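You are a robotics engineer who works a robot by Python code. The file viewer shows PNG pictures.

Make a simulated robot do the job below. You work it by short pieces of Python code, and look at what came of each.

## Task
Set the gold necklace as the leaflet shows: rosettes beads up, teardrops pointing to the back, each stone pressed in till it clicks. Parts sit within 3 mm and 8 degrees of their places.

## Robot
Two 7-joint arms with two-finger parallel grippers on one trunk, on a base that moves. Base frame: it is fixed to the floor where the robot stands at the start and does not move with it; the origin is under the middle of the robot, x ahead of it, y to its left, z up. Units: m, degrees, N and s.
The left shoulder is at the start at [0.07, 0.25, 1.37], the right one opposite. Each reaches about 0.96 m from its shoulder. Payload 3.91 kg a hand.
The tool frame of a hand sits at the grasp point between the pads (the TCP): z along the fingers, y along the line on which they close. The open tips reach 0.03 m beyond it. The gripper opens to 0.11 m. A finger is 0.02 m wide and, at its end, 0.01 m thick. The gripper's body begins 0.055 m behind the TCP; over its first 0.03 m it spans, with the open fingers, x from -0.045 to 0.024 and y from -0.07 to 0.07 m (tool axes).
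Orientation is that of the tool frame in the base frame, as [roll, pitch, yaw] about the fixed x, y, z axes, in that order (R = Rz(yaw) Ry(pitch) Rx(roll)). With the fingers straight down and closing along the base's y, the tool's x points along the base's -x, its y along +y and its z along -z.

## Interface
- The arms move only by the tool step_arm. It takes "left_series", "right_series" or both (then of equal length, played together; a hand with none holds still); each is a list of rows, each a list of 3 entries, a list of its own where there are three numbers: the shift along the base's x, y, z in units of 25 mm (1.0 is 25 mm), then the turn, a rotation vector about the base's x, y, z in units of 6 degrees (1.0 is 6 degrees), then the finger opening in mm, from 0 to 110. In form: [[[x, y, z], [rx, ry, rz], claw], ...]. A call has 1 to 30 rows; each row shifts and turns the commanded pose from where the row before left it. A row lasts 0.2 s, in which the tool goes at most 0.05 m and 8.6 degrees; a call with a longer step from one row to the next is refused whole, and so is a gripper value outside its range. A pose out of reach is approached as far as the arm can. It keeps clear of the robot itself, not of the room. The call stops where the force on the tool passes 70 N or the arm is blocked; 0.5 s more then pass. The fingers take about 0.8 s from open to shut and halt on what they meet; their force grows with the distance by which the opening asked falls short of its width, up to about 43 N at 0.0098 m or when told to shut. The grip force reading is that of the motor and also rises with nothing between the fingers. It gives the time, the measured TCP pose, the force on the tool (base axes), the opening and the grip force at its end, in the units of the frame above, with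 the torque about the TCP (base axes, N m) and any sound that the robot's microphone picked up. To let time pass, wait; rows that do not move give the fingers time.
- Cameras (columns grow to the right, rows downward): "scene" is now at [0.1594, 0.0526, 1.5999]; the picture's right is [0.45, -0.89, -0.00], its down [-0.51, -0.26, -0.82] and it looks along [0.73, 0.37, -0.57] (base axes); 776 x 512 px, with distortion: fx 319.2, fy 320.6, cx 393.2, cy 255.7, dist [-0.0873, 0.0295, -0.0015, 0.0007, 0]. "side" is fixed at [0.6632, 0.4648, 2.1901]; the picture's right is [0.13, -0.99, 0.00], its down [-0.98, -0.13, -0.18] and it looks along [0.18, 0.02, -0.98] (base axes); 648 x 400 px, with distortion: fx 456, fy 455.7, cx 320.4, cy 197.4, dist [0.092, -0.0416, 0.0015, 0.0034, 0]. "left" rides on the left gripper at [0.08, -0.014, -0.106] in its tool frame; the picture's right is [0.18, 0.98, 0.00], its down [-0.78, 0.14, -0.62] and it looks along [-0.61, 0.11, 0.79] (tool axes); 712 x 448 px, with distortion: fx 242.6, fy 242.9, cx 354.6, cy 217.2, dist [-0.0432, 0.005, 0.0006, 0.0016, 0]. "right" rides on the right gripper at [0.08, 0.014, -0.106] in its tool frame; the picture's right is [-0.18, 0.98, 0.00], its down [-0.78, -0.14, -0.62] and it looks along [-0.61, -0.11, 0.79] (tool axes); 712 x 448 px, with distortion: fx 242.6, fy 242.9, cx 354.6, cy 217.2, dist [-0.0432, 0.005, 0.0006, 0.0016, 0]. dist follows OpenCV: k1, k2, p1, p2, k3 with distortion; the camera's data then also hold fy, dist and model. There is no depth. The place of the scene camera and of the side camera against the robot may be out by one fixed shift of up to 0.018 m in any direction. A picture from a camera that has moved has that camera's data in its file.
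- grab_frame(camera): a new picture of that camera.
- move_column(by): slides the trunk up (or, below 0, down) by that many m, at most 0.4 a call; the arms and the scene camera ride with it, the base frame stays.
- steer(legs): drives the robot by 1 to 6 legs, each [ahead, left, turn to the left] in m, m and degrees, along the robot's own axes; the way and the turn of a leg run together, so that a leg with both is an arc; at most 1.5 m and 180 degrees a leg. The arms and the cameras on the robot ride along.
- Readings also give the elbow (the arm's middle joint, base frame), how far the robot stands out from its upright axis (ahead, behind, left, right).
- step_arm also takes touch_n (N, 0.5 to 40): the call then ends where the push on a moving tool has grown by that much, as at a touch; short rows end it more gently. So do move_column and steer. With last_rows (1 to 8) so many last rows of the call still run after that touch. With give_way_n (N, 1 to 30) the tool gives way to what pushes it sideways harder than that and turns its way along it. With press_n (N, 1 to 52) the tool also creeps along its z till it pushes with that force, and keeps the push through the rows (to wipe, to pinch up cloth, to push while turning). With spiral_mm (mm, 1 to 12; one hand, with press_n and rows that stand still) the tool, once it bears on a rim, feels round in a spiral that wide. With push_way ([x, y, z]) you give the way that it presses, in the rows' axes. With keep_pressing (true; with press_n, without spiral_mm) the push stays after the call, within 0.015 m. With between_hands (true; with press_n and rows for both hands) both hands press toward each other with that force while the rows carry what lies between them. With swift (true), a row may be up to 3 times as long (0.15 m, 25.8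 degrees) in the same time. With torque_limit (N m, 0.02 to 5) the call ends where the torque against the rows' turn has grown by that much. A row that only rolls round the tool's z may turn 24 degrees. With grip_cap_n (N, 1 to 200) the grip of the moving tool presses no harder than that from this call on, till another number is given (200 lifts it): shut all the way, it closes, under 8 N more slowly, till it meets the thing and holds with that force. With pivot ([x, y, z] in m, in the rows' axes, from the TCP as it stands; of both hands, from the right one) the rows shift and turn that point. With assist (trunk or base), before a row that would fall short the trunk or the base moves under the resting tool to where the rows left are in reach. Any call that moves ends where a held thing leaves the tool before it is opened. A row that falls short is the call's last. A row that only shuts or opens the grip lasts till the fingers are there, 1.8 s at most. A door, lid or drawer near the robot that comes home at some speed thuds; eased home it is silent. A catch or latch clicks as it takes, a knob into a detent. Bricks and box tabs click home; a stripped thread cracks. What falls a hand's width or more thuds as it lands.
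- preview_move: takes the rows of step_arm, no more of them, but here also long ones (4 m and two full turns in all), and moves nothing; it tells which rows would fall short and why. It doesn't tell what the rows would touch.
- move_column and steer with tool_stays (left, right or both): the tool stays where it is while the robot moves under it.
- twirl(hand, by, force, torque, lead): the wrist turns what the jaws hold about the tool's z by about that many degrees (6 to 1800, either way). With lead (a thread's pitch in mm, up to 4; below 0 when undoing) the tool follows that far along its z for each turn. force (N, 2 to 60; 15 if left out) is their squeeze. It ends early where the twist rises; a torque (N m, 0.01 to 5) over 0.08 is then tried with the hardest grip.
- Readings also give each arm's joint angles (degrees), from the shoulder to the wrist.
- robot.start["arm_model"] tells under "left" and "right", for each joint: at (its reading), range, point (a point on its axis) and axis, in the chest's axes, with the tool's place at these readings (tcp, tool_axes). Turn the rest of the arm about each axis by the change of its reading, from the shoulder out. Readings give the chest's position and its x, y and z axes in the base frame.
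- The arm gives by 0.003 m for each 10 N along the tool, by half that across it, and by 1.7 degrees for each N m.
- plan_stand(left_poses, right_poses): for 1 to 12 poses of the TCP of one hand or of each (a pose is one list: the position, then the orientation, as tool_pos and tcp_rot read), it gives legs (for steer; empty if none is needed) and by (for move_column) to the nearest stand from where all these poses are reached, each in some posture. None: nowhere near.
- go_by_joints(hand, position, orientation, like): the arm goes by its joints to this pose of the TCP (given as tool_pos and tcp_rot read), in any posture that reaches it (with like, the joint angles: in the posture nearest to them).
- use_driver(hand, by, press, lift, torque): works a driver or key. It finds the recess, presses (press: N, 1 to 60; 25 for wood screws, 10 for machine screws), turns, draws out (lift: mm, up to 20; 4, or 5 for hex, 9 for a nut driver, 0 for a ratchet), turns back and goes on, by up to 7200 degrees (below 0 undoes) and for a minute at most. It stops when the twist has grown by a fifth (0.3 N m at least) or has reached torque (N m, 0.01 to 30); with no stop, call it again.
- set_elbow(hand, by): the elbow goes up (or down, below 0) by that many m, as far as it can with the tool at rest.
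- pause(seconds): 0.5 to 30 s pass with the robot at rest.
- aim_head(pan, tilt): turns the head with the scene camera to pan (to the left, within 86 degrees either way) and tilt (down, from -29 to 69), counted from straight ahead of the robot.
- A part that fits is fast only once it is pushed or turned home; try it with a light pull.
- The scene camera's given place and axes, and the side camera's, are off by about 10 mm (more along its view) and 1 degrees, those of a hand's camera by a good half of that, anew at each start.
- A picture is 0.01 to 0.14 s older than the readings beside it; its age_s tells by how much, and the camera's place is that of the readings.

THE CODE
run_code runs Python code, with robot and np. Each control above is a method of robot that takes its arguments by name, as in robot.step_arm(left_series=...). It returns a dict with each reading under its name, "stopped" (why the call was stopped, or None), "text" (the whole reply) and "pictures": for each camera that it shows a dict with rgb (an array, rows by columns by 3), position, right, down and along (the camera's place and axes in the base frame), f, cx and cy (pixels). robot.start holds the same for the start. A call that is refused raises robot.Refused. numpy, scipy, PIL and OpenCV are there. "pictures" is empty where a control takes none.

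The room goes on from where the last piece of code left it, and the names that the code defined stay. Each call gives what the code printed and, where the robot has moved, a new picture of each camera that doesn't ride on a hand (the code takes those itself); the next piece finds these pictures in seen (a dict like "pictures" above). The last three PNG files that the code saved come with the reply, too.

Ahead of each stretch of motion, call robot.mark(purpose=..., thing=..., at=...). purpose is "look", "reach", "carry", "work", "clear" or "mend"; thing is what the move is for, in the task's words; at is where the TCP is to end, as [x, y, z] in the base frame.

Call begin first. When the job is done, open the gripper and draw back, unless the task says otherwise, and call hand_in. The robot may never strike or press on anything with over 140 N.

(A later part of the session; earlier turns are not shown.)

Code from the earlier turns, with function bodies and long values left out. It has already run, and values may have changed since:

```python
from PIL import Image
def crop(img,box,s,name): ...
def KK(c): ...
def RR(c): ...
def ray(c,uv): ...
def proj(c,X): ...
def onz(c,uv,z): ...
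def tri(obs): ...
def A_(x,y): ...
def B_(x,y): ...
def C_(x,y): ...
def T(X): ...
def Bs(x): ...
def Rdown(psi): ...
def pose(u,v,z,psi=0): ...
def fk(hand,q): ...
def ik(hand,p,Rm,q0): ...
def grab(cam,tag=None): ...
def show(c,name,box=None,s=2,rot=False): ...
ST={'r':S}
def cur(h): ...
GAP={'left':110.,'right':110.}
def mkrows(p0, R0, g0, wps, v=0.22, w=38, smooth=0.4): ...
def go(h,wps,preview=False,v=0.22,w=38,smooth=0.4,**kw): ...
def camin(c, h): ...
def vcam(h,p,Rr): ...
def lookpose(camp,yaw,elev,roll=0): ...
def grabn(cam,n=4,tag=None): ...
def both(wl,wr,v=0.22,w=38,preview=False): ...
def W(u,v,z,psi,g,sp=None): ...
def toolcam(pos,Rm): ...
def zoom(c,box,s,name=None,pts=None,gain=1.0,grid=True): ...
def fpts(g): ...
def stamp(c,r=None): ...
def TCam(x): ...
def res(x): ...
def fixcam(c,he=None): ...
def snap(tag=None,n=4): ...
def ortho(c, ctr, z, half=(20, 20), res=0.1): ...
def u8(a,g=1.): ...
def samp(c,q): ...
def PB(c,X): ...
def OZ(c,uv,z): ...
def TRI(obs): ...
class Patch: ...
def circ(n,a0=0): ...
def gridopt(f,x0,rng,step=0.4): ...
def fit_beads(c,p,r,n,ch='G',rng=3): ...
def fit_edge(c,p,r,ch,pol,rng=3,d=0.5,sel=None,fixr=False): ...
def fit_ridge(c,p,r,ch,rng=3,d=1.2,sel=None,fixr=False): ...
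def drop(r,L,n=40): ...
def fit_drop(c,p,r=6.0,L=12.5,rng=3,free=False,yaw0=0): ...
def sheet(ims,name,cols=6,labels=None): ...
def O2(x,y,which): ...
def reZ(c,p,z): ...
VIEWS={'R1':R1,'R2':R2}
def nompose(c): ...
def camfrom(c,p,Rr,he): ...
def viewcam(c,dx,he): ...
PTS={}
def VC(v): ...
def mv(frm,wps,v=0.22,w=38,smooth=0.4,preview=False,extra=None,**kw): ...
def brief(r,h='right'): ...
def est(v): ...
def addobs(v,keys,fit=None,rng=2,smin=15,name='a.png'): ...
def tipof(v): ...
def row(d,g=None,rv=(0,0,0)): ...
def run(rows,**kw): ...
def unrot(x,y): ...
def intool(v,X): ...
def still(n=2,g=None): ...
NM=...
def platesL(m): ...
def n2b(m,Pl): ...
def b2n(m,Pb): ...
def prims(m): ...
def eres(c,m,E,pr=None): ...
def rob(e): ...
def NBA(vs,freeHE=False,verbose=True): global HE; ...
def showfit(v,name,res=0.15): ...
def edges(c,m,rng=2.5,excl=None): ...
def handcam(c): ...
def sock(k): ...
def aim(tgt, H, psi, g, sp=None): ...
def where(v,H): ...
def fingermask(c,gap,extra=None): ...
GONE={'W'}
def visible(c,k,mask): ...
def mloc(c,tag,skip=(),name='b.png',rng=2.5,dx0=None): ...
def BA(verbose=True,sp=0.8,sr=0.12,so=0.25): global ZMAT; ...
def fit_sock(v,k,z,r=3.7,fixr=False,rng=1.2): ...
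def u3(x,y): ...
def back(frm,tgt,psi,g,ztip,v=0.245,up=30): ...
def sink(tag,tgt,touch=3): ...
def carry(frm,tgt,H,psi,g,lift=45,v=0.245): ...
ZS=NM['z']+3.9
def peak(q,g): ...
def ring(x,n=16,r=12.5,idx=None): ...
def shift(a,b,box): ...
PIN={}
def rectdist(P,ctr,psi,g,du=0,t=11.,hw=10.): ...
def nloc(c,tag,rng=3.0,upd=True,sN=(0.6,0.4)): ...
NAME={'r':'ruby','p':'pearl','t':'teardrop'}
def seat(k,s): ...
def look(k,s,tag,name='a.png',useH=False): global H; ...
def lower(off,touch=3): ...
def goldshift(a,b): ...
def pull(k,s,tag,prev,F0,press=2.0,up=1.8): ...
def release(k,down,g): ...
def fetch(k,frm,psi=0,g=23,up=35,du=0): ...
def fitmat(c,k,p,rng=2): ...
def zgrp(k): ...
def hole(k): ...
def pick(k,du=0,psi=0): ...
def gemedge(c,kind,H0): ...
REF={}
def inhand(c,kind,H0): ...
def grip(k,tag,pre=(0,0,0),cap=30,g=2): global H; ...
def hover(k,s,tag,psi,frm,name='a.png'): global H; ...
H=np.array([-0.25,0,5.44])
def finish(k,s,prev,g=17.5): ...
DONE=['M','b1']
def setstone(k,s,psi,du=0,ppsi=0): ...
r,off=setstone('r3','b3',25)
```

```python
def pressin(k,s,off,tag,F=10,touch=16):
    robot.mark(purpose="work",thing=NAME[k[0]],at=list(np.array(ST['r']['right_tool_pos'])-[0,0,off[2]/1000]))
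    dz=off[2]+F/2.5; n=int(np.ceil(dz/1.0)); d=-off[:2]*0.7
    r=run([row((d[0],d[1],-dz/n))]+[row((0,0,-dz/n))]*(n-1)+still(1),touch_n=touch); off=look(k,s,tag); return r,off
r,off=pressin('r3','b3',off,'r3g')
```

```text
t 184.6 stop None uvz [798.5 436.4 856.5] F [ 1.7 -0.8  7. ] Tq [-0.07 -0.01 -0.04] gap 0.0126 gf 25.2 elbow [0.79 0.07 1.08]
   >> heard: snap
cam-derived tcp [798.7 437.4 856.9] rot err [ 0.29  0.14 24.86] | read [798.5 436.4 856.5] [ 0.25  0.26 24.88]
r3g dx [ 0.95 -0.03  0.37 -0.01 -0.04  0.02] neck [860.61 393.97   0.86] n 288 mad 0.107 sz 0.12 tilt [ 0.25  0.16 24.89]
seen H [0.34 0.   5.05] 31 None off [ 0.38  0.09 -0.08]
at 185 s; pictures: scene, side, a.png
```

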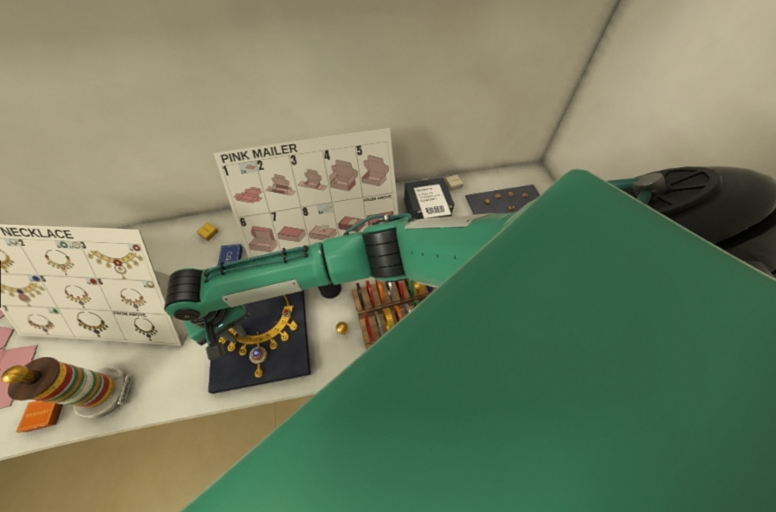

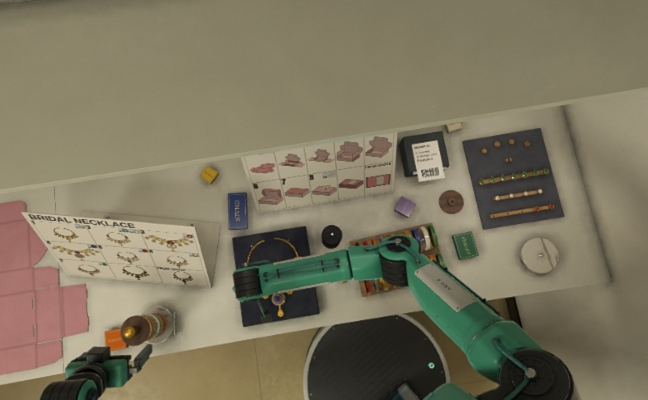

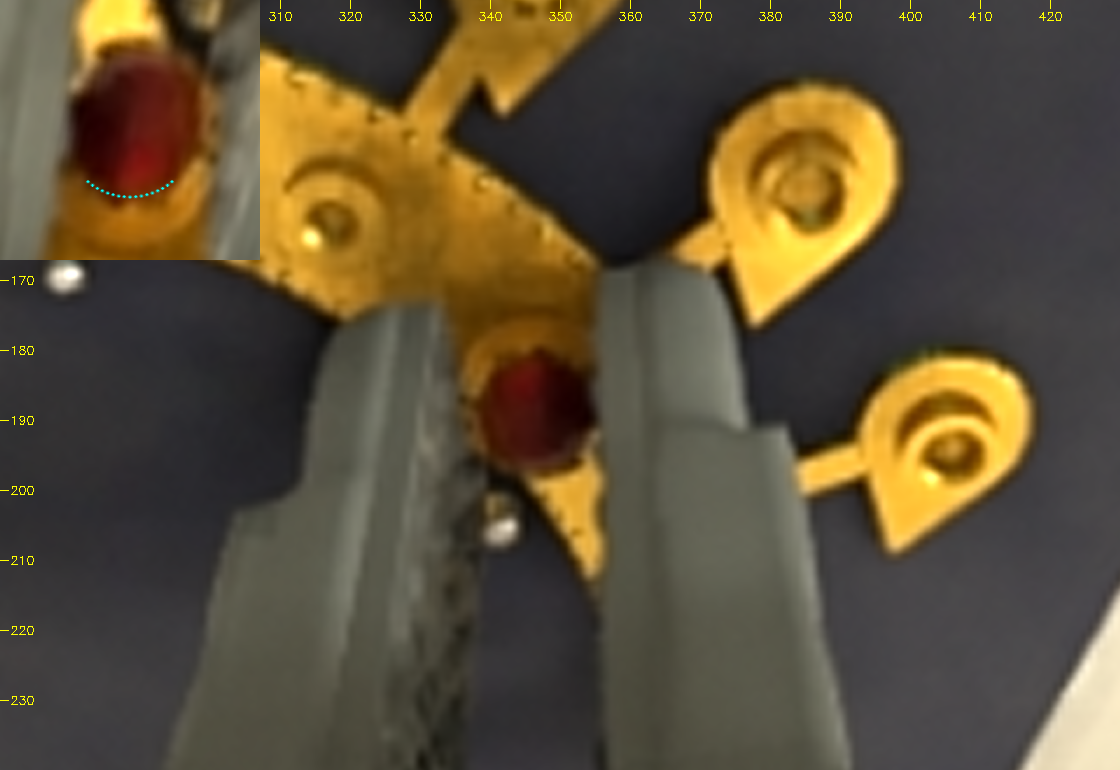

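```python
NM0=dict(VIEWS['r1d']['NM']); NM0.update(cu=862.51,cv=393.68,yaw=0.06)
def pinpos(tag):
    c=VC(tag); m=VIEWS[tag].get('NM',NM0); mask=fingermask(VIEWS[tag],VIEWS[tag]['gap']*1000); out={}
    for k,p in PIN.items():
        q=PB(c,np.r_[p[:2],824.3])[0]
        if q.min()<8 or q[0]>700 or q[1]>400 or mask[int(q[1]),int(q[0])]: continue
        pa=Patch(c,p,824.3,4.5,'B',sig=0.8); i,j=np.unravel_index(np.argmax(pa.a),pa.a.shape)
        if pa.a.max()<85: continue
        out[k]=b2n(m,pa.ctr+pa.half-(np.array([i,j])+.5)*pa.res)
    return out
base={}
for v in ('R0','N2','G2d','G1d'):
    for k,p in pinpos(v).items(): base.setdefault(k,[]).append(p)
base={k:np.mean(p,0) for k,p in base.items()}
def crept(tag): print(tag,'necklace against pins',{k:(base[k]-p).round(1).tolist() for k,p in pinpos(tag).items() if k in base})
for v in ('G2f','r1d','r1z','r2d','r2z','r3d','r3g'): crept(v)
```

```text
G2f necklace against pins {'c': [-0.6, -0.4], 'l': [-0.6, -0.3], 'r': [-0.5, -0.5], 'or': [-0.8, -1.1]}
r1d necklace against pins {'c': [-0.6, -0.6], 'l': [-1.3, -0.2], 'r': [-0.1, -0.3], 'or': [0.0, -0.7]}
r1z necklace against pins {'c': [-0.9, -0.5], 'l': [-1.1, -0.3], 'r': [-0.0, -0.5], 'or': [0.3, -0.7]}
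r2d necklace against pins {'c': [-0.8, -0.7], 'l': [-1.2, -0.5], 'r': [-0.1, -0.4], 'ol': [-1.6, -0.1]}
r2z necklace against pins {'c': [-1.2, -0.4], 'l': [-1.4, -0.3], 'r': [-0.2, -0.3], 'ol': [-1.8, 0.2]}
r3d necklace against pins {'c': [-1.0, -0.4], 'l': [-1.7, 0.2], 'r': [-0.5, -0.1], 'or': [-0.4, -0.2]}
r3g necklace against pins {'c': [-2.2, -0.1], 'r': [-1.6, 0.1], 'or': [-1.4, 0.1]}
at 185 s; pictures: none, as the robot has not moved
```

```python
def release(k,down,g,s=None):
    d=np.zeros(2)
    if s:
        d=n2b(NM0,b2n(NM,sock(s)))-sock(s); n=np.linalg.norm(d); d=d*min(1,1.4/n)*(n>0.7)
    robot.mark(purpose="clear",thing=NAME[k[0]],at=list(np.array(ST['r']['right_tool_pos'])+[0,0,.03]))
    r=run([row((d[0]*.7,d[1]*.7,-down*.35)),row((d[0]*.3,d[1]*.3,-down*.65)),row((0,0,0))]+[row((0,0,0),g)]*3)
    c=snap(k+'z'); nloc(c,k+'z',sN=(1.0,0.5)); crept(k+'z'); return r
def finish(k,s,prev,g=17.5):
    F0=T(ST['r']['right_force'])[2]; press=float(np.clip((7-F0)/2.5,0,3.0)); press=press*(press>0.6)
    sh=pull(k,s,k+'f',prev,F0,press=press,up=1.4)
    assert np.linalg.norm(sh)<0.55, 'stone may be loose'
    release(k,1.6,g,s); DONE.append(s)
def setstone(k,s,psi,du=0,ppsi=0):
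    pick(k,du,ppsi)
    off=hover(k,s,k+'d',psi,k+'c',name='b.png')
    assert np.abs(off[:2]).max()<3.0 and off[2]>4.2
    r=lower(off); off=look(k,s,k+'e'); return r,off
finish('r3','b3','r3g')
sp_=fetch('r4','r3z')
```

```text
t 185.7 stop None uvz [798.3 436.1 856.5] F [ 0.3  1.2 -0.8] Tq [-0.01 -0.02 -0.01] gap 0.0126 gf 25.1 elbow [0.8  0.07 1.09]
cam-derived tcp [798.5 437.  857. ] rot err [ 0.24  0.21 24.87] | read [798.3 436.1 856.5] [ 0.23  0.36 24.88]
hand rose 0.04 necklace shift in picture [-0.01  0.  ] (a loose stone would give about -1.1 px)
t 187.0 stop None uvz [800.6 436.4 854.8] F [-0.6  0.3 -0.3] Tq [ 0.01  0.01 -0.02] gap 0.0173 gf 0.1 elbow [0.8  0.06 1.08]
cam-derived tcp [799.5 438.1 856.2] rot err [ 0.05  0.35 24.82] | read [800.6 436.4 854.8] [ 0.13  0.34 24.78]
r3z dx [ 0.36  0.04  0.7   0.01 -0.01  0.02] neck [860.04 393.9    0.63] n 319 mad 0.115 sz 0.12 tilt [ 0.1   0.33 24.82]
r3z necklace against pins {'c': [-1.8, -0.5], 'l': [-2.0, -0.5], 'r': [-1.4, -0.4], 'or': [-1.2, -0.4]}
t 193.5 stop None uvz [ 887.8 -401.2  855.8] F [ 0.4 -0.5  0. ] Tq [-0.02 -0.    0.01] gap 0.023 gf 0.1 elbow [ 0.75 -0.41  1.39]
cam-derived tcp [ 887.  -400.8  856. ] rot err [ 0.05 -0.14  0.39] | read [ 887.8 -401.2  855.8] [ 0.1  -0.1   0.28]
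r4a dx [ 0.61 -0.06  1.04  0.03  0.03 -0.03] tilt [ 0.1  -0.09  0.3 ] {'p1': [0.3, 0.2], 'p2': [-0.1, 0.2], 'r4': [0.0, -0.1], 'hr1': [0.1, -0.1], 'hr2': [-0.1, -0.1], 'hr3': [-0.1, 0.1]}
[ 888.0511 -401.0121  826.9314] [ 889.5672 -401.2147  821.3937]
at 193 s; pictures: scene, side, b.png, a.png
```

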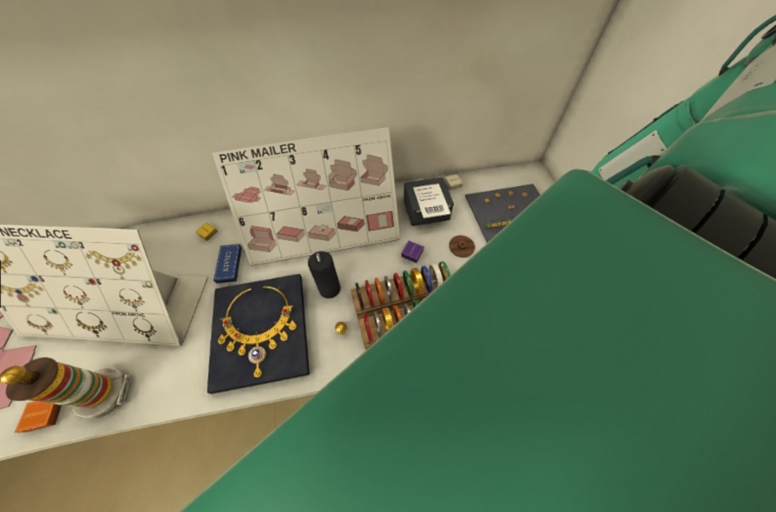

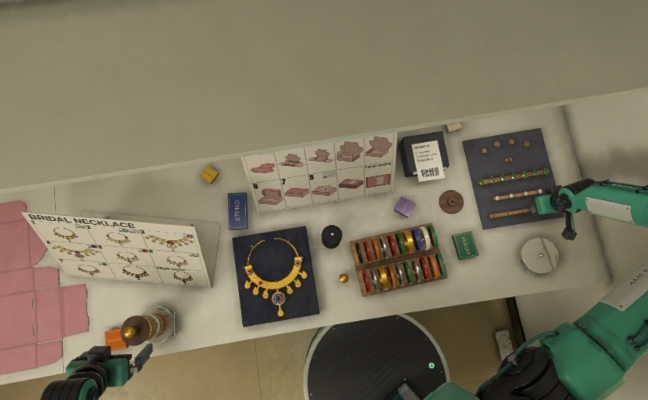

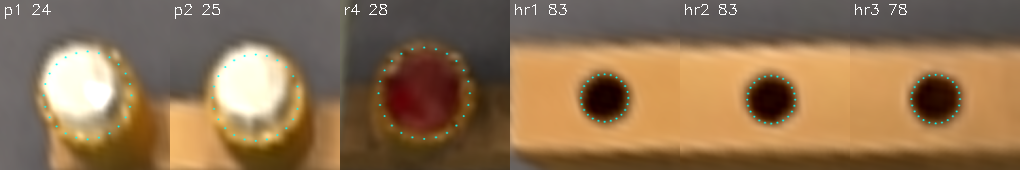

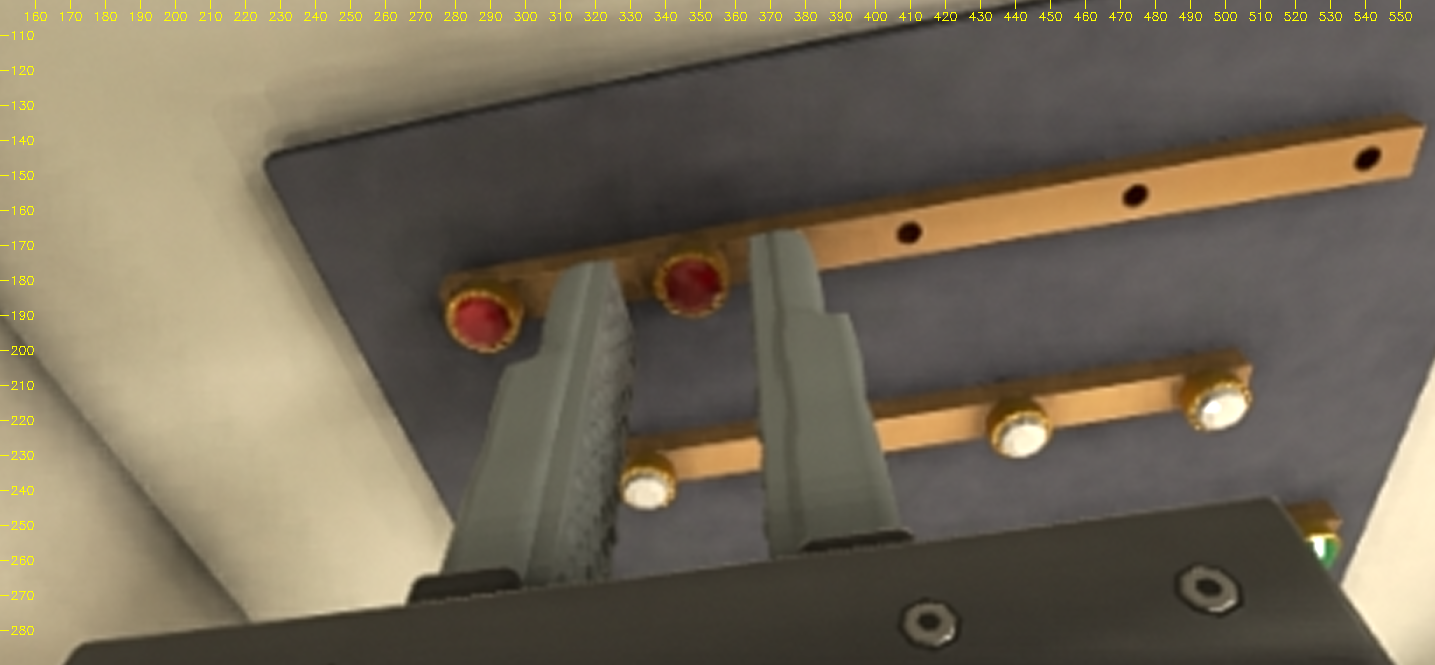

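```python
def pull(k,s,tag,prev,F0,press=2.0,up=1.6):
    robot.mark(purpose="work",thing=NAME[k[0]],at=list(ST['r']['right_tool_pos']))
    un=max(F0,0)/1.85 if F0>3 else max(F0,0)/3
    rows=([row((0,0,-press/2))]*2+still(1) if press else [])+[row((0,0,(press+un+up)/3))]*3+still(2)
    r=run(rows); c=snap(tag); VIEWS[tag]=c
    rise=(nompose(c)[0][2]-nompose(VIEWS[prev])[0][2])*1000; sh=goldshift(prev,tag)
    print('hand rose',rise.round(2),'necklace shift in picture',sh.round(2),'(a loose stone would give about %.1f px)'%(-0.8*rise))
    global RISE; RISE=rise
    return sh
def finish(k,s,prev,g=17.5):
    F0=T(ST['r']['right_force'])[2]; press=float(np.clip((7-F0)/2.2,0,3.2)); press=press*(press>0.6)
    sh=pull(k,s,k+'f',prev,F0,press=press,up=1.5)
    assert np.linalg.norm(sh)<0.55, 'stone may be loose'
    release(k,float(np.clip((RISE+1.7)/2,1.0,2.4)),g,s); DONE.append(s)
r,off=setstone('r4','b5',0)
```

```text
sink [  1.47  -0.14 -10.33]
t 194.8 stop None uvz [ 890.5 -401.5  846.9] F [0.2 0.6 0.6] Tq [ 0.01  0.01 -0.02] gap 0.023 gf 0.0 elbow [ 0.75 -0.41  1.38]
cam-derived tcp [ 891.7 -400.3  848.2] rot err [ 0.05 -0.06  0.33] | read [ 890.5 -401.5  846.9] [0.1  0.   0.28]
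r4b dx [-0.08  0.04  0.23  0.    0.05  0.01] tilt [0.08 0.02 0.32] {'p1': [0.2, 0.2], 'p2': [0.0, 0.1], 'r4': [0.0, -0.1], 'hr1': [0.1, -0.1], 'hr2': [-0.1, -0.1], 'hr3': [-0.2, 0.1]}
off at grip [1.51 0.32 2.06]
t 196.1 stop None uvz [ 889.3 -403.   846.2] F [ 1.   0.2 -0.1] Tq [ 0.04 -0.02  0.01] gap 0.0125 gf 28.5 elbow [ 0.75 -0.41  1.38]
cam-derived tcp [ 889.2 -401.5  846.3] rot err [ 0.16 -0.14  0.34] | read [ 889.3 -403.   846.2] [ 0.1  -0.2   0.28]
r4c dx [ 0.96  0.77  1.09  0.    0.04 -0.01] tilt [ 0.13 -0.13  0.31] {'p1': [0.2, 0.2], 'p2': [-0.0, 0.0], 'hr1': [0.0, -0.0], 'hr2': [-0.0, -0.1], 'hr3': [-0.2, -0.0]}
tips [ 890.27 -401.39  817.31] H [-0.75  0.    4.08]
t 202.4 stop None uvz [785.  391.9 864.9] F [-0.1  0.1 -0.2] Tq [-0.02  0.03 -0.01] gap 0.0125 gf 27.8 elbow [0.8  0.02 1.07]
cam-derived tcp [786.6 393.1 864. ] rot err [-0.14 -0.24 -0.27] | read [785.  391.9 864.9] [-0.   -0.1  -0.32]
r4d dx [-0.35  0.71  0.13 -0.11  0.03  0.02] neck [860.23 393.51   0.61] n 330 mad 0.123 sz 0.09 tilt [-0.18 -0.14 -0.27]
H at grip [-0.75  0.    4.08] seen [-1.75  0.    4.08] 42 None
off [-1.17  0.41  6.44]
t 204.5 stop stopped in row 8 (right hand): the force on the tool changed by as much as was asked; the commanded pose now lies on the row's line, as far along as the tool got uvz [786.8 391.6 859.1] F [-0.5  0.6 -2.1] Tq [-0.02  0.01  0.  ] gap 0.0125 gf 28.4 elbow [0.8  0.02 1.07]
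   >> heard: snap
   >> stopped in row 8 (right hand): the force on the tool changed by as much as was asked; the commanded pose now lies on the row's line, as far along as the tool got
cam-derived tcp [788.  392.8 858.6] rot err [-0.04 -0.13 -0.27] | read [786.8 391.6 859.1] [-0.   -0.1  -0.32]
r4e dx [-0.32  0.31 -0.02 -0.11 -0.01  0.01] neck [860.41 393.33   0.57] n 319 mad 0.135 sz 0.09 tilt [-0.13 -0.12 -0.28]
seen H [-1.67  0.    4.08] 38 None off [ 0.29 -0.11  0.69]
at 204 s; pictures: scene, side, b.png, a.png
```

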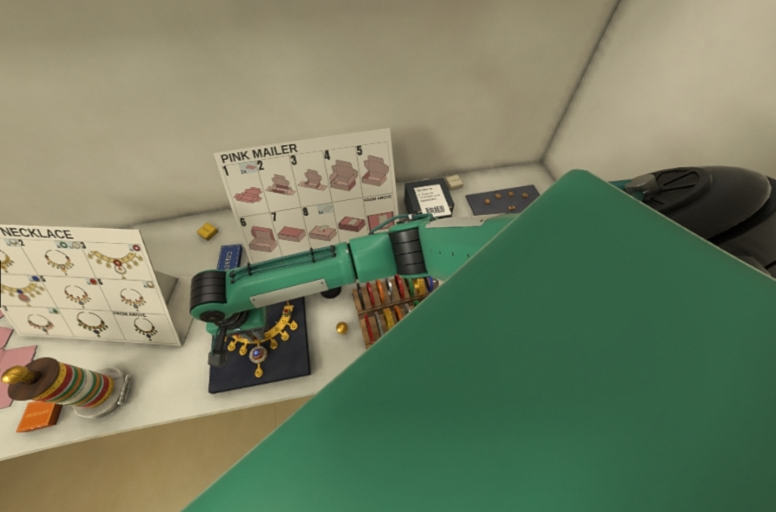

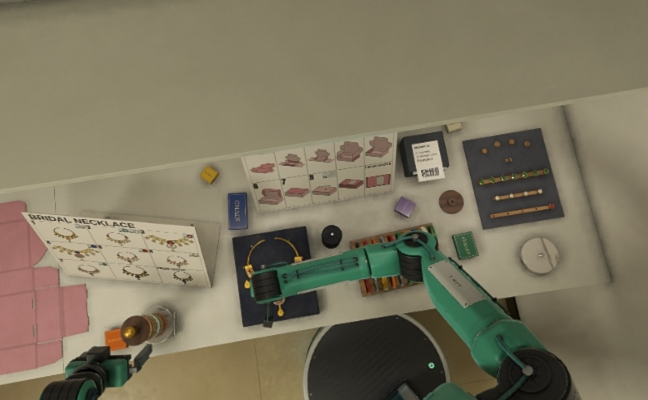

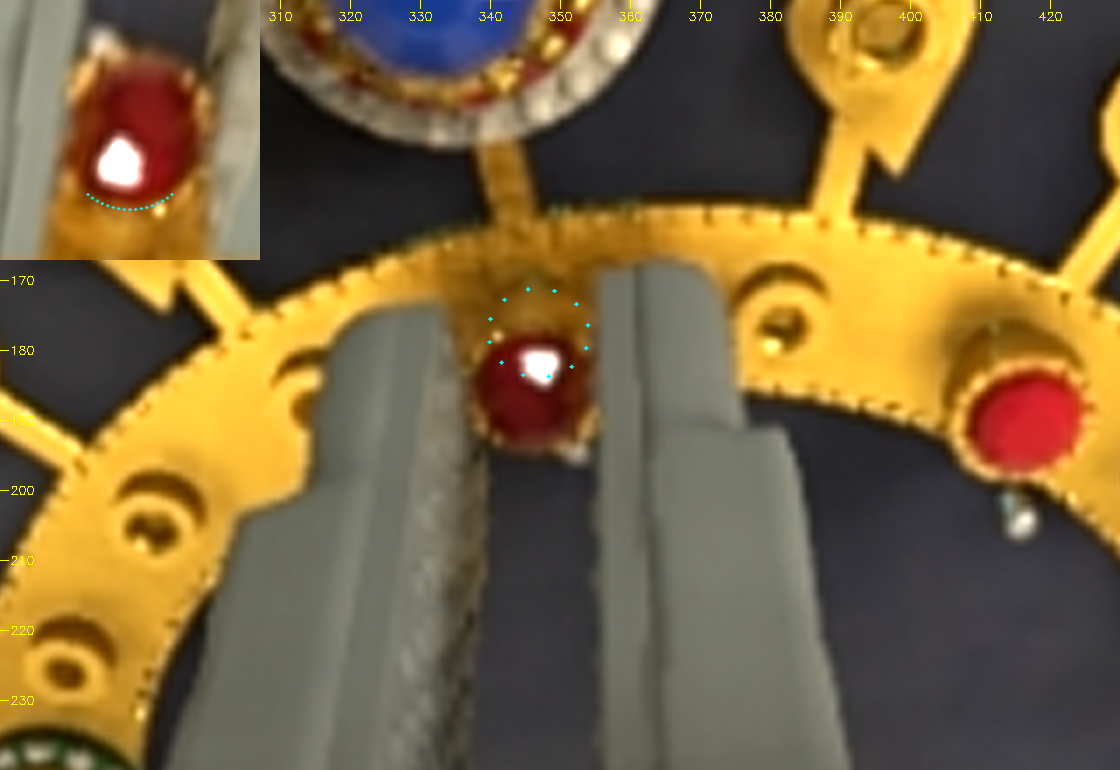

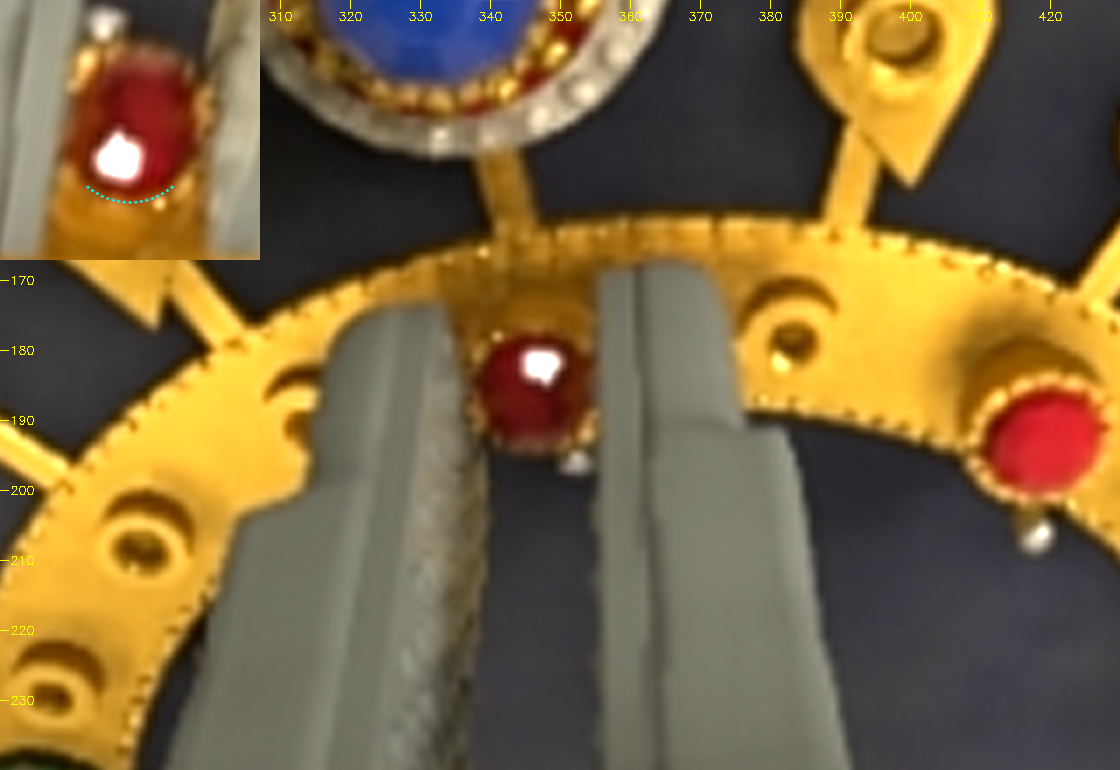

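```python
finish('r4','b5','r4e')
sp_=fetch('r5','r4z')
```

```text
t 206.1 stop None uvz [787.9 391.9 860.5] F [ 0.1 -0.1 -2.7] Tq [-0.01 -0.01  0.  ] gap 0.0125 gf 27.8 elbow [0.8  0.02 1.07]
cam-derived tcp [788.4 392.8 860.9] rot err [-0.1  -0.07 -0.31] | read [787.9 391.9 860.5] [-0.    0.   -0.32]
hand rose 1.86 necklace shift in picture [-0.28 -0.02] (a loose stone would give about -1.5 px)
t 207.6 stop None uvz [789.3 391.8 860.7] F [0.2 0.4 0.7] Tq [ 0.03  0.01 -0.02] gap 0.0174 gf 0.1 elbow [0.8  0.02 1.08]
cam-derived tcp [790.7 395.2 860. ] rot err [-0.24 -0.05 -0.25] | read [789.3 391.8 860.7] [-0.1  -0.1  -0.32]
r4z dx [-1.01 -0.22  0.15 -0.09  0.02 -0.01] neck [861.99 393.68   0.6 ] n 310 mad 0.139 sz 0.09 tilt [-0.26 -0.06 -0.29]
r4z necklace against pins {'l': [-0.0, -0.0], 'ol': [-0.5, 0.4]}
t 214.2 stop None uvz [ 889.3 -444.   856.5] F [ 0.3  0.3 -0.6] Tq [-0.01  0.    0.  ] gap 0.0224 gf 0.1 elbow [ 0.74 -0.42  1.39]
cam-derived tcp [ 889.8 -441.8  856.7] rot err [ 0.34 -0.16  0.22] | read [ 889.3 -444.   856.5] [0.2  0.   0.08]
r5a dx [ 0.76 -0.42  1.08  0.01  0.06  0.03] tilt [ 0.28 -0.02  0.18] {'p1': [0.2, 0.2], 'p2': [0.1, 0.2], 'p3': [-0.1, 0.2], 'r5': [-0.0, -0.1], 'hr1': [0.1, -0.1], 'hr2': [-0.1, -0.1], 'hr3': [-0.0, -0.0], 'hr4': [-0.1, 0.0]}
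[ 890.3233 -443.1828  827.701 ] [ 889.8361 -443.2084  821.3937]
at 214 s; pictures: scene, side, b.png, a.png
```

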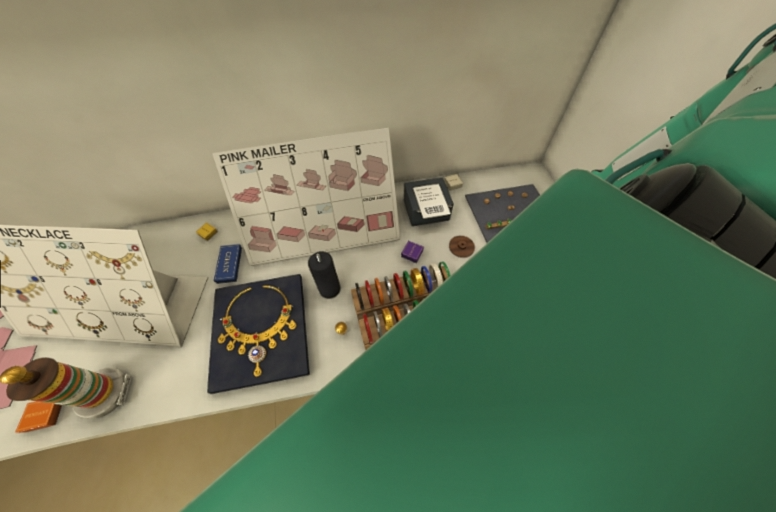

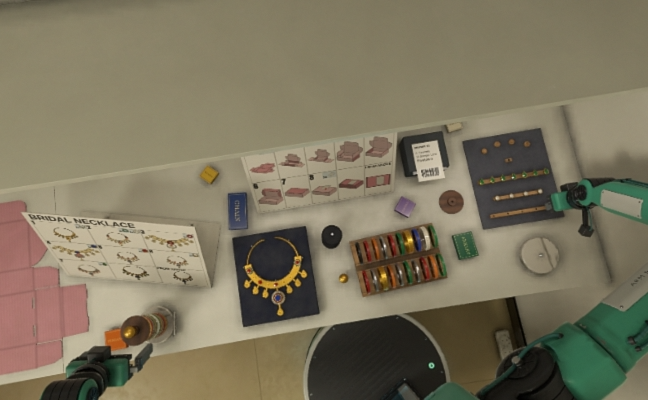

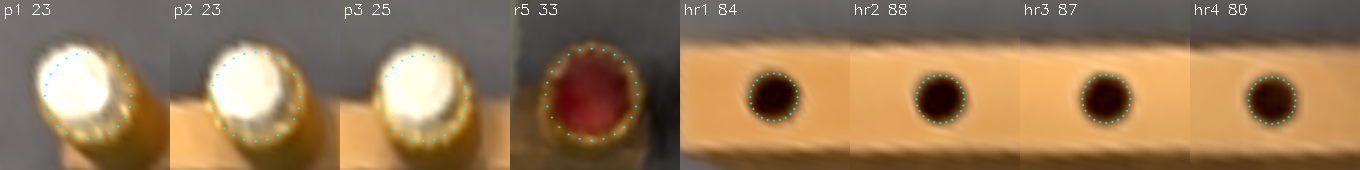

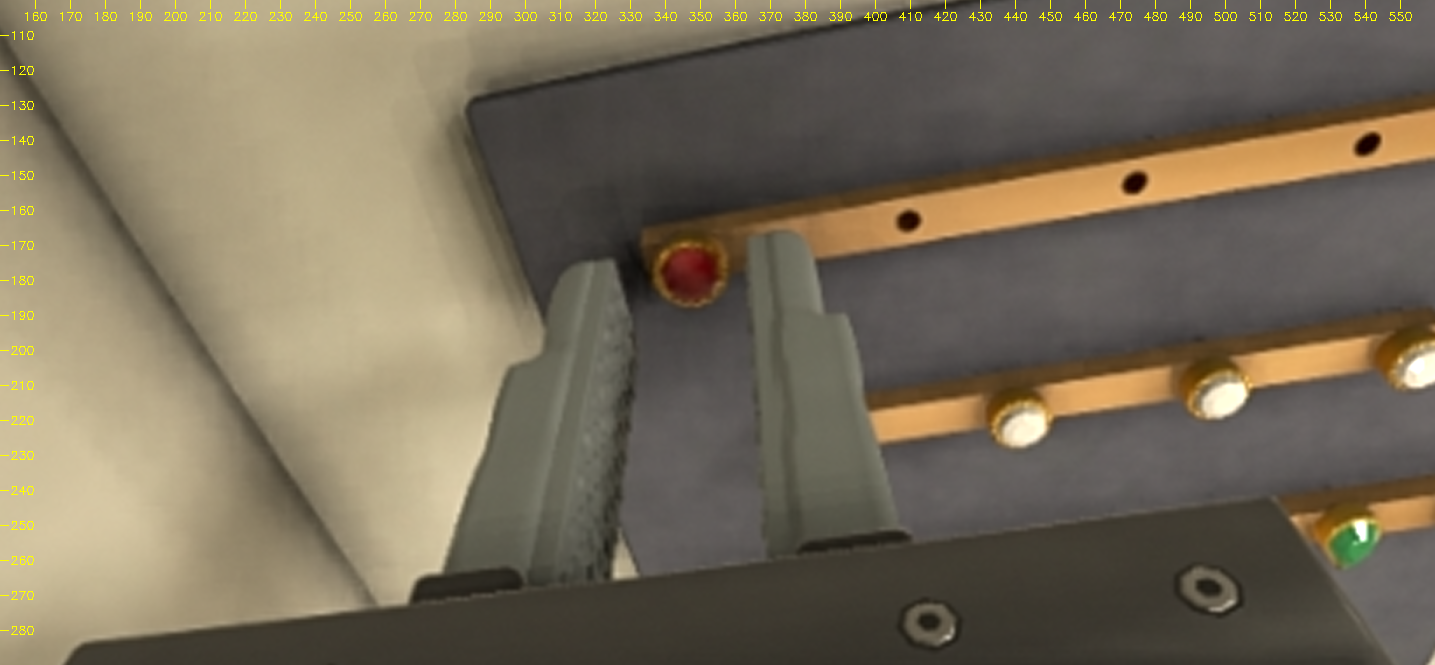

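```python
r,off=setstone('r5','b7',-25)
```

```text
sink [ -0.48   0.07 -11.1 ]
t 215.6 stop None uvz [ 890.7 -442.8  845.1] F [ 0.1 -0.  -0.6] Tq [-0.02 -0.02  0.02] gap 0.0224 gf 0.1 elbow [ 0.75 -0.42  1.38]
cam-derived tcp [ 890.4 -441.8  846.7] rot err [ 0.31 -0.17  0.28] | read [ 890.7 -442.8  845.1] [0.2  0.   0.08]
r5b dx [-0.36  0.36  0.8   0.01  0.08  0.09] tilt [ 0.27 -0.01  0.27] {'p1': [0.2, 0.3], 'p2': [0.0, 0.2], 'r5': [-0.0, -0.1], 'hr1': [0.1, -0.1], 'hr2': [-0.0, -0.1], 'hr3': [-0.0, 0.0], 'hr4': [-0.1, 0.1]}
off at grip [0.34 1.32 0.98]
t 216.9 stop None uvz [ 889.8 -444.1  845.8] F [-0.9 -0.2 -0.2] Tq [-0.02 -0.01 -0.01] gap 0.0126 gf 25.5 elbow [ 0.75 -0.41  1.38]
cam-derived tcp [ 891.  -443.2  845.5] rot err [0.29 0.07 0.21] | read [ 889.8 -444.1  845.8] [0.3  0.2  0.18]
r5c dx [-0.05  0.33  0.8  -0.03  0.09  0.02] tilt [0.27 0.23 0.22] {'p1': [0.3, 0.3], 'p2': [0.1, 0.3], 'p3': [-0.0, 0.2], 'hr1': [0.1, -0.0], 'hr2': [-0.0, -0.1], 'hr3': [-0.1, -0.1], 'hr4': [-0.1, -0.1]}
tips [ 890.21 -443.17  816.47] H [-0.37  0.    4.93]
t 223.2 stop None uvz [800.7 347.9 863.6] F [-0.2  0.5  0. ] Tq [ 0.    0.01 -0.01] gap 0.0125 gf 24.7 elbow [ 0.8  -0.03  1.07]
cam-derived tcp [801.6 348.2 864.4] rot err [ -0.04  -0.1  -25.12] | read [800.7 347.9 863.6] [ -0.12  -0.08 -25.22]
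r5d dx [-0.45  0.39 -0.4  -0.15  0.08  0.02] neck [862.24 393.46   0.58] n 329 mad 0.119 sz 0.13 tilt [ -0.24  -0.04 -25.15]
H at grip [-0.37  0.    4.93] seen [-0.71  0.    4.93] 44 None
off [-1.99 -0.3   6.35]
t 225.3 stop stopped in row 8 (right hand): the force on the tool changed by as much as was asked; the commanded pose now lies on the row's line, as far along as the tool got uvz [803.4 348.6 858. ] F [-0.6 -0.  -0.4] Tq [0.01 0.03 0.02] gap 0.0126 gf 24.7 elbow [ 0.8  -0.02  1.06]
   >> heard: snap
   >> stopped in row 8 (right hand): the force on the tool changed by as much as was asked; the commanded pose now lies on the row's line, as far along as the tool got
cam-derived tcp [803.7 348.6 857.7] rot err [ -0.14   0.03 -25.16] | read [803.4 348.6 858. ] [ -0.1    0.02 -25.22]
r5e dx [-0.51 -0.08  0.11 -0.13  0.08 -0.01] neck [862.53 393.51   0.72] n 304 mad 0.134 sz 0.14 tilt [ -0.27   0.08 -25.19]
seen H [-0.6   0.    4.93] 48 None off [-0.03 -0.09  0.7 ]
at 225 s; pictures: scene, side, b.png, a.png
```

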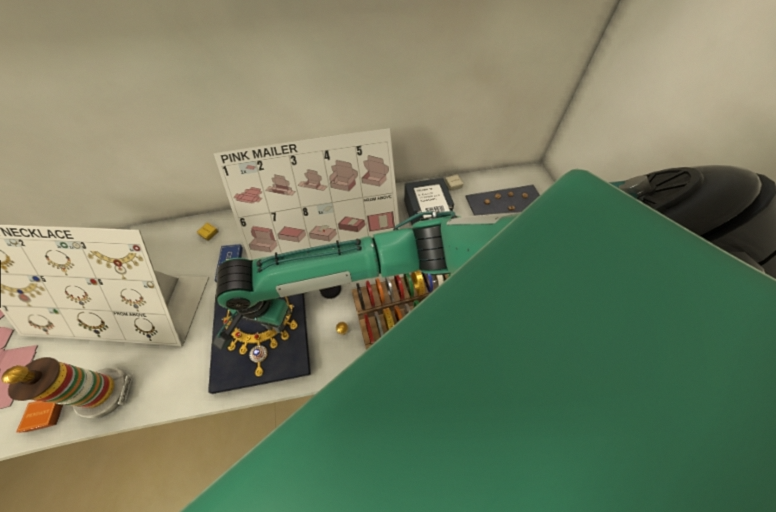

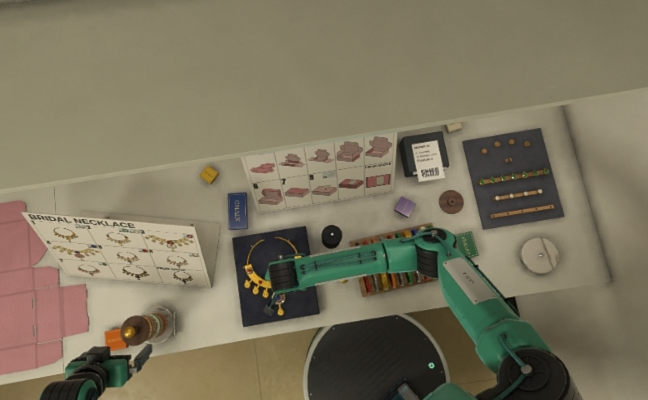

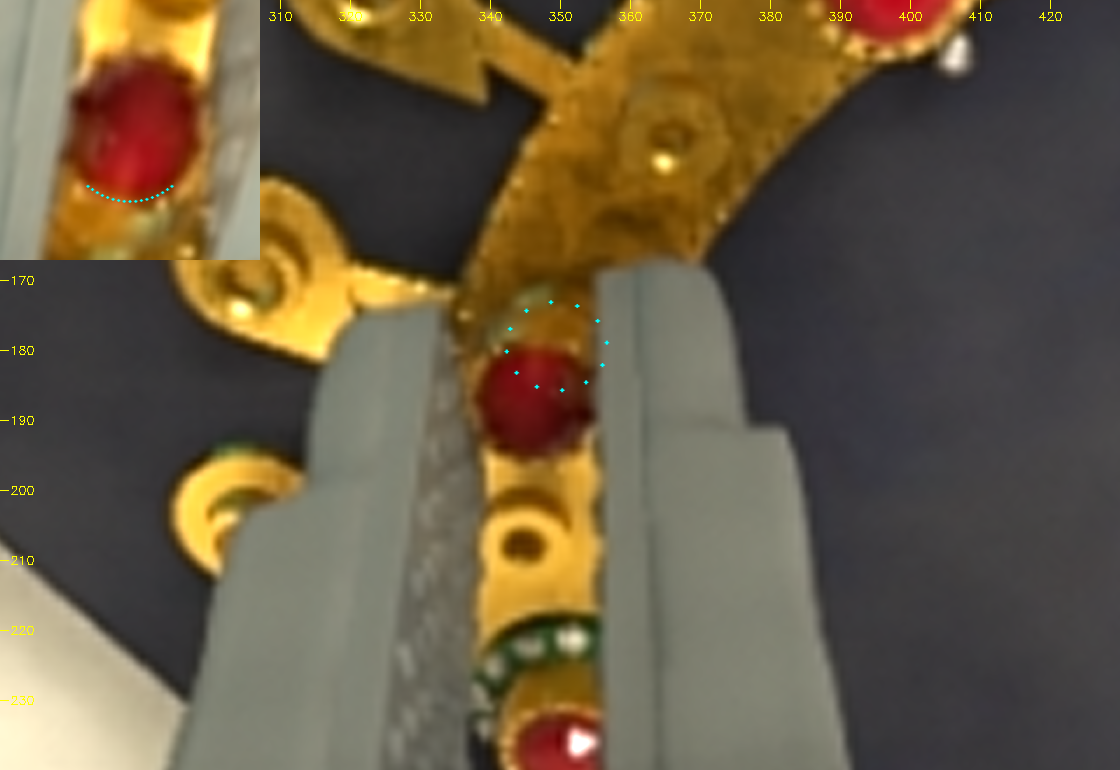

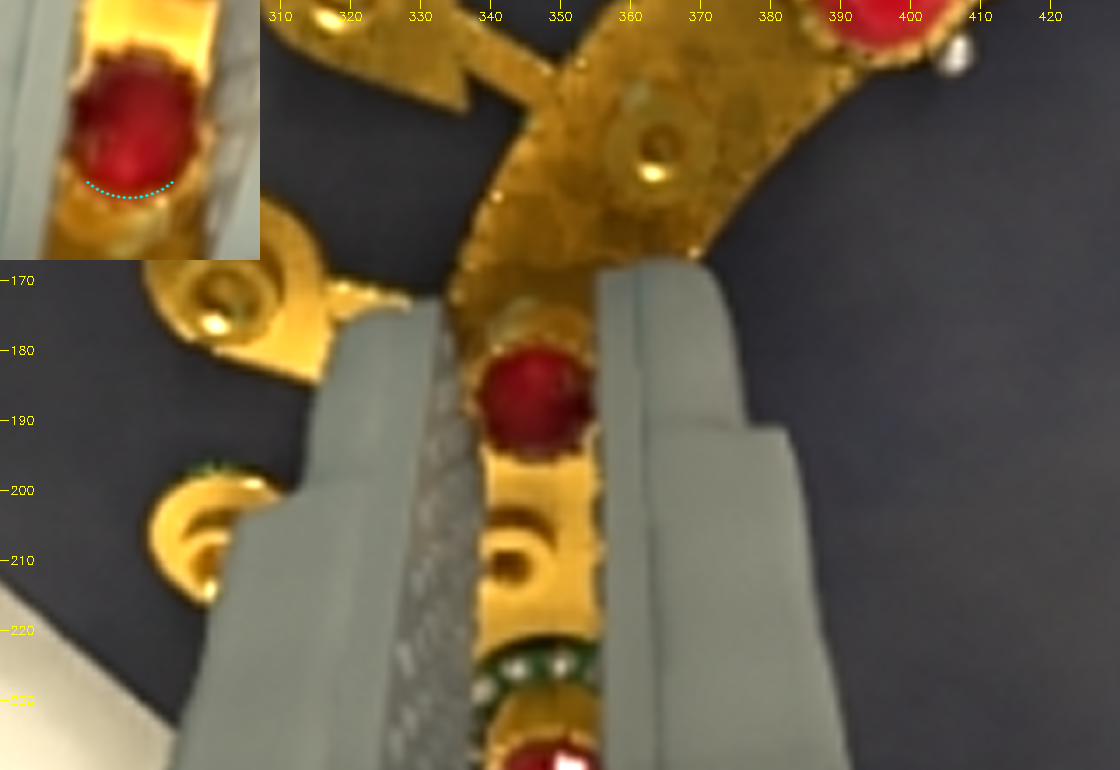

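```python
finish('r5','b7','r5e')
sp_=fetch('p1','r5z',g=22,up=40)
```

```text
t 227.0 stop None uvz [804.2 347.1 859.6] F [-0.4  0.1 -1.6] Tq [-0.06 -0.    0.04] gap 0.0127 gf 25.2 elbow [ 0.8  -0.02  1.07]
cam-derived tcp [804.3 349.  860.2] rot err [ -0.18  -0.11 -25.18] | read [804.2 347.1 859.6] [ -0.22  -0.05 -25.32]
hand rose 2.06 necklace shift in picture [-0.34  0.36] (a loose stone would give about -1.6 px)
t 228.5 stop None uvz [802.8 348.7 859.4] F [-0.1 -0.2  0.1] Tq [ 0.01 -0.02 -0.01] gap 0.0177 gf 0.0 elbow [ 0.8  -0.03  1.06]
cam-derived tcp [803.8 350.2 858.8] rot err [ -0.11  -0.04 -25.33] | read [802.8 348.7 859.4] [ -0.22  -0.05 -25.32]
r5z dx [ 0.09 -0.26 -0.35 -0.16  0.06 -0.03] neck [862.39 393.92   1.03] n 312 mad 0.14 sz 0.13 tilt [ -0.33  -0.02 -25.35]
r5z necklace against pins {'c': [-0.5, -0.3], 'l': [-1.5, -0.1], 'ol': [-2.4, 0.8], 'or': [0.9, 0.3]}
t 234.0 stop None uvz [ 938.2 -296.1  857.3] F [ 0.6  0.1 -0.5] Tq [ 0.01 -0.    0.01] gap 0.0217 gf 0.1 elbow [ 0.76 -0.41  1.36]
cam-derived tcp [ 938.7 -295.1  856.3] rot err [ 0.31 -0.34  0.5 ] | read [ 938.2 -296.1  857.3] [ 0.3  -0.3   0.48]
p1a dx [ 0.58  0.05  0.95 -0.02  0.14  0.06] tilt [ 0.29 -0.18  0.56] {'t6': [0.1, -0.1], 'p1': [0.0, -0.1], 'p3': [0.1, -0.1], 'p4': [0.1, -0.1], 't7': [0.1, -0.2], 'hr1': [-0.0, -0.0], 'hr2': [-0.0, -0.0], 'hr3': [-0.1, 0.2], 'hr4': [-0.0, 0.1], 'hr5': [-0.1, 0.2]}
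[ 939.1484 -295.3905  827.7475] [ 938.8434 -295.7791  821.0549]
at 234 s; pictures: scene, side, b.png, a.png
```

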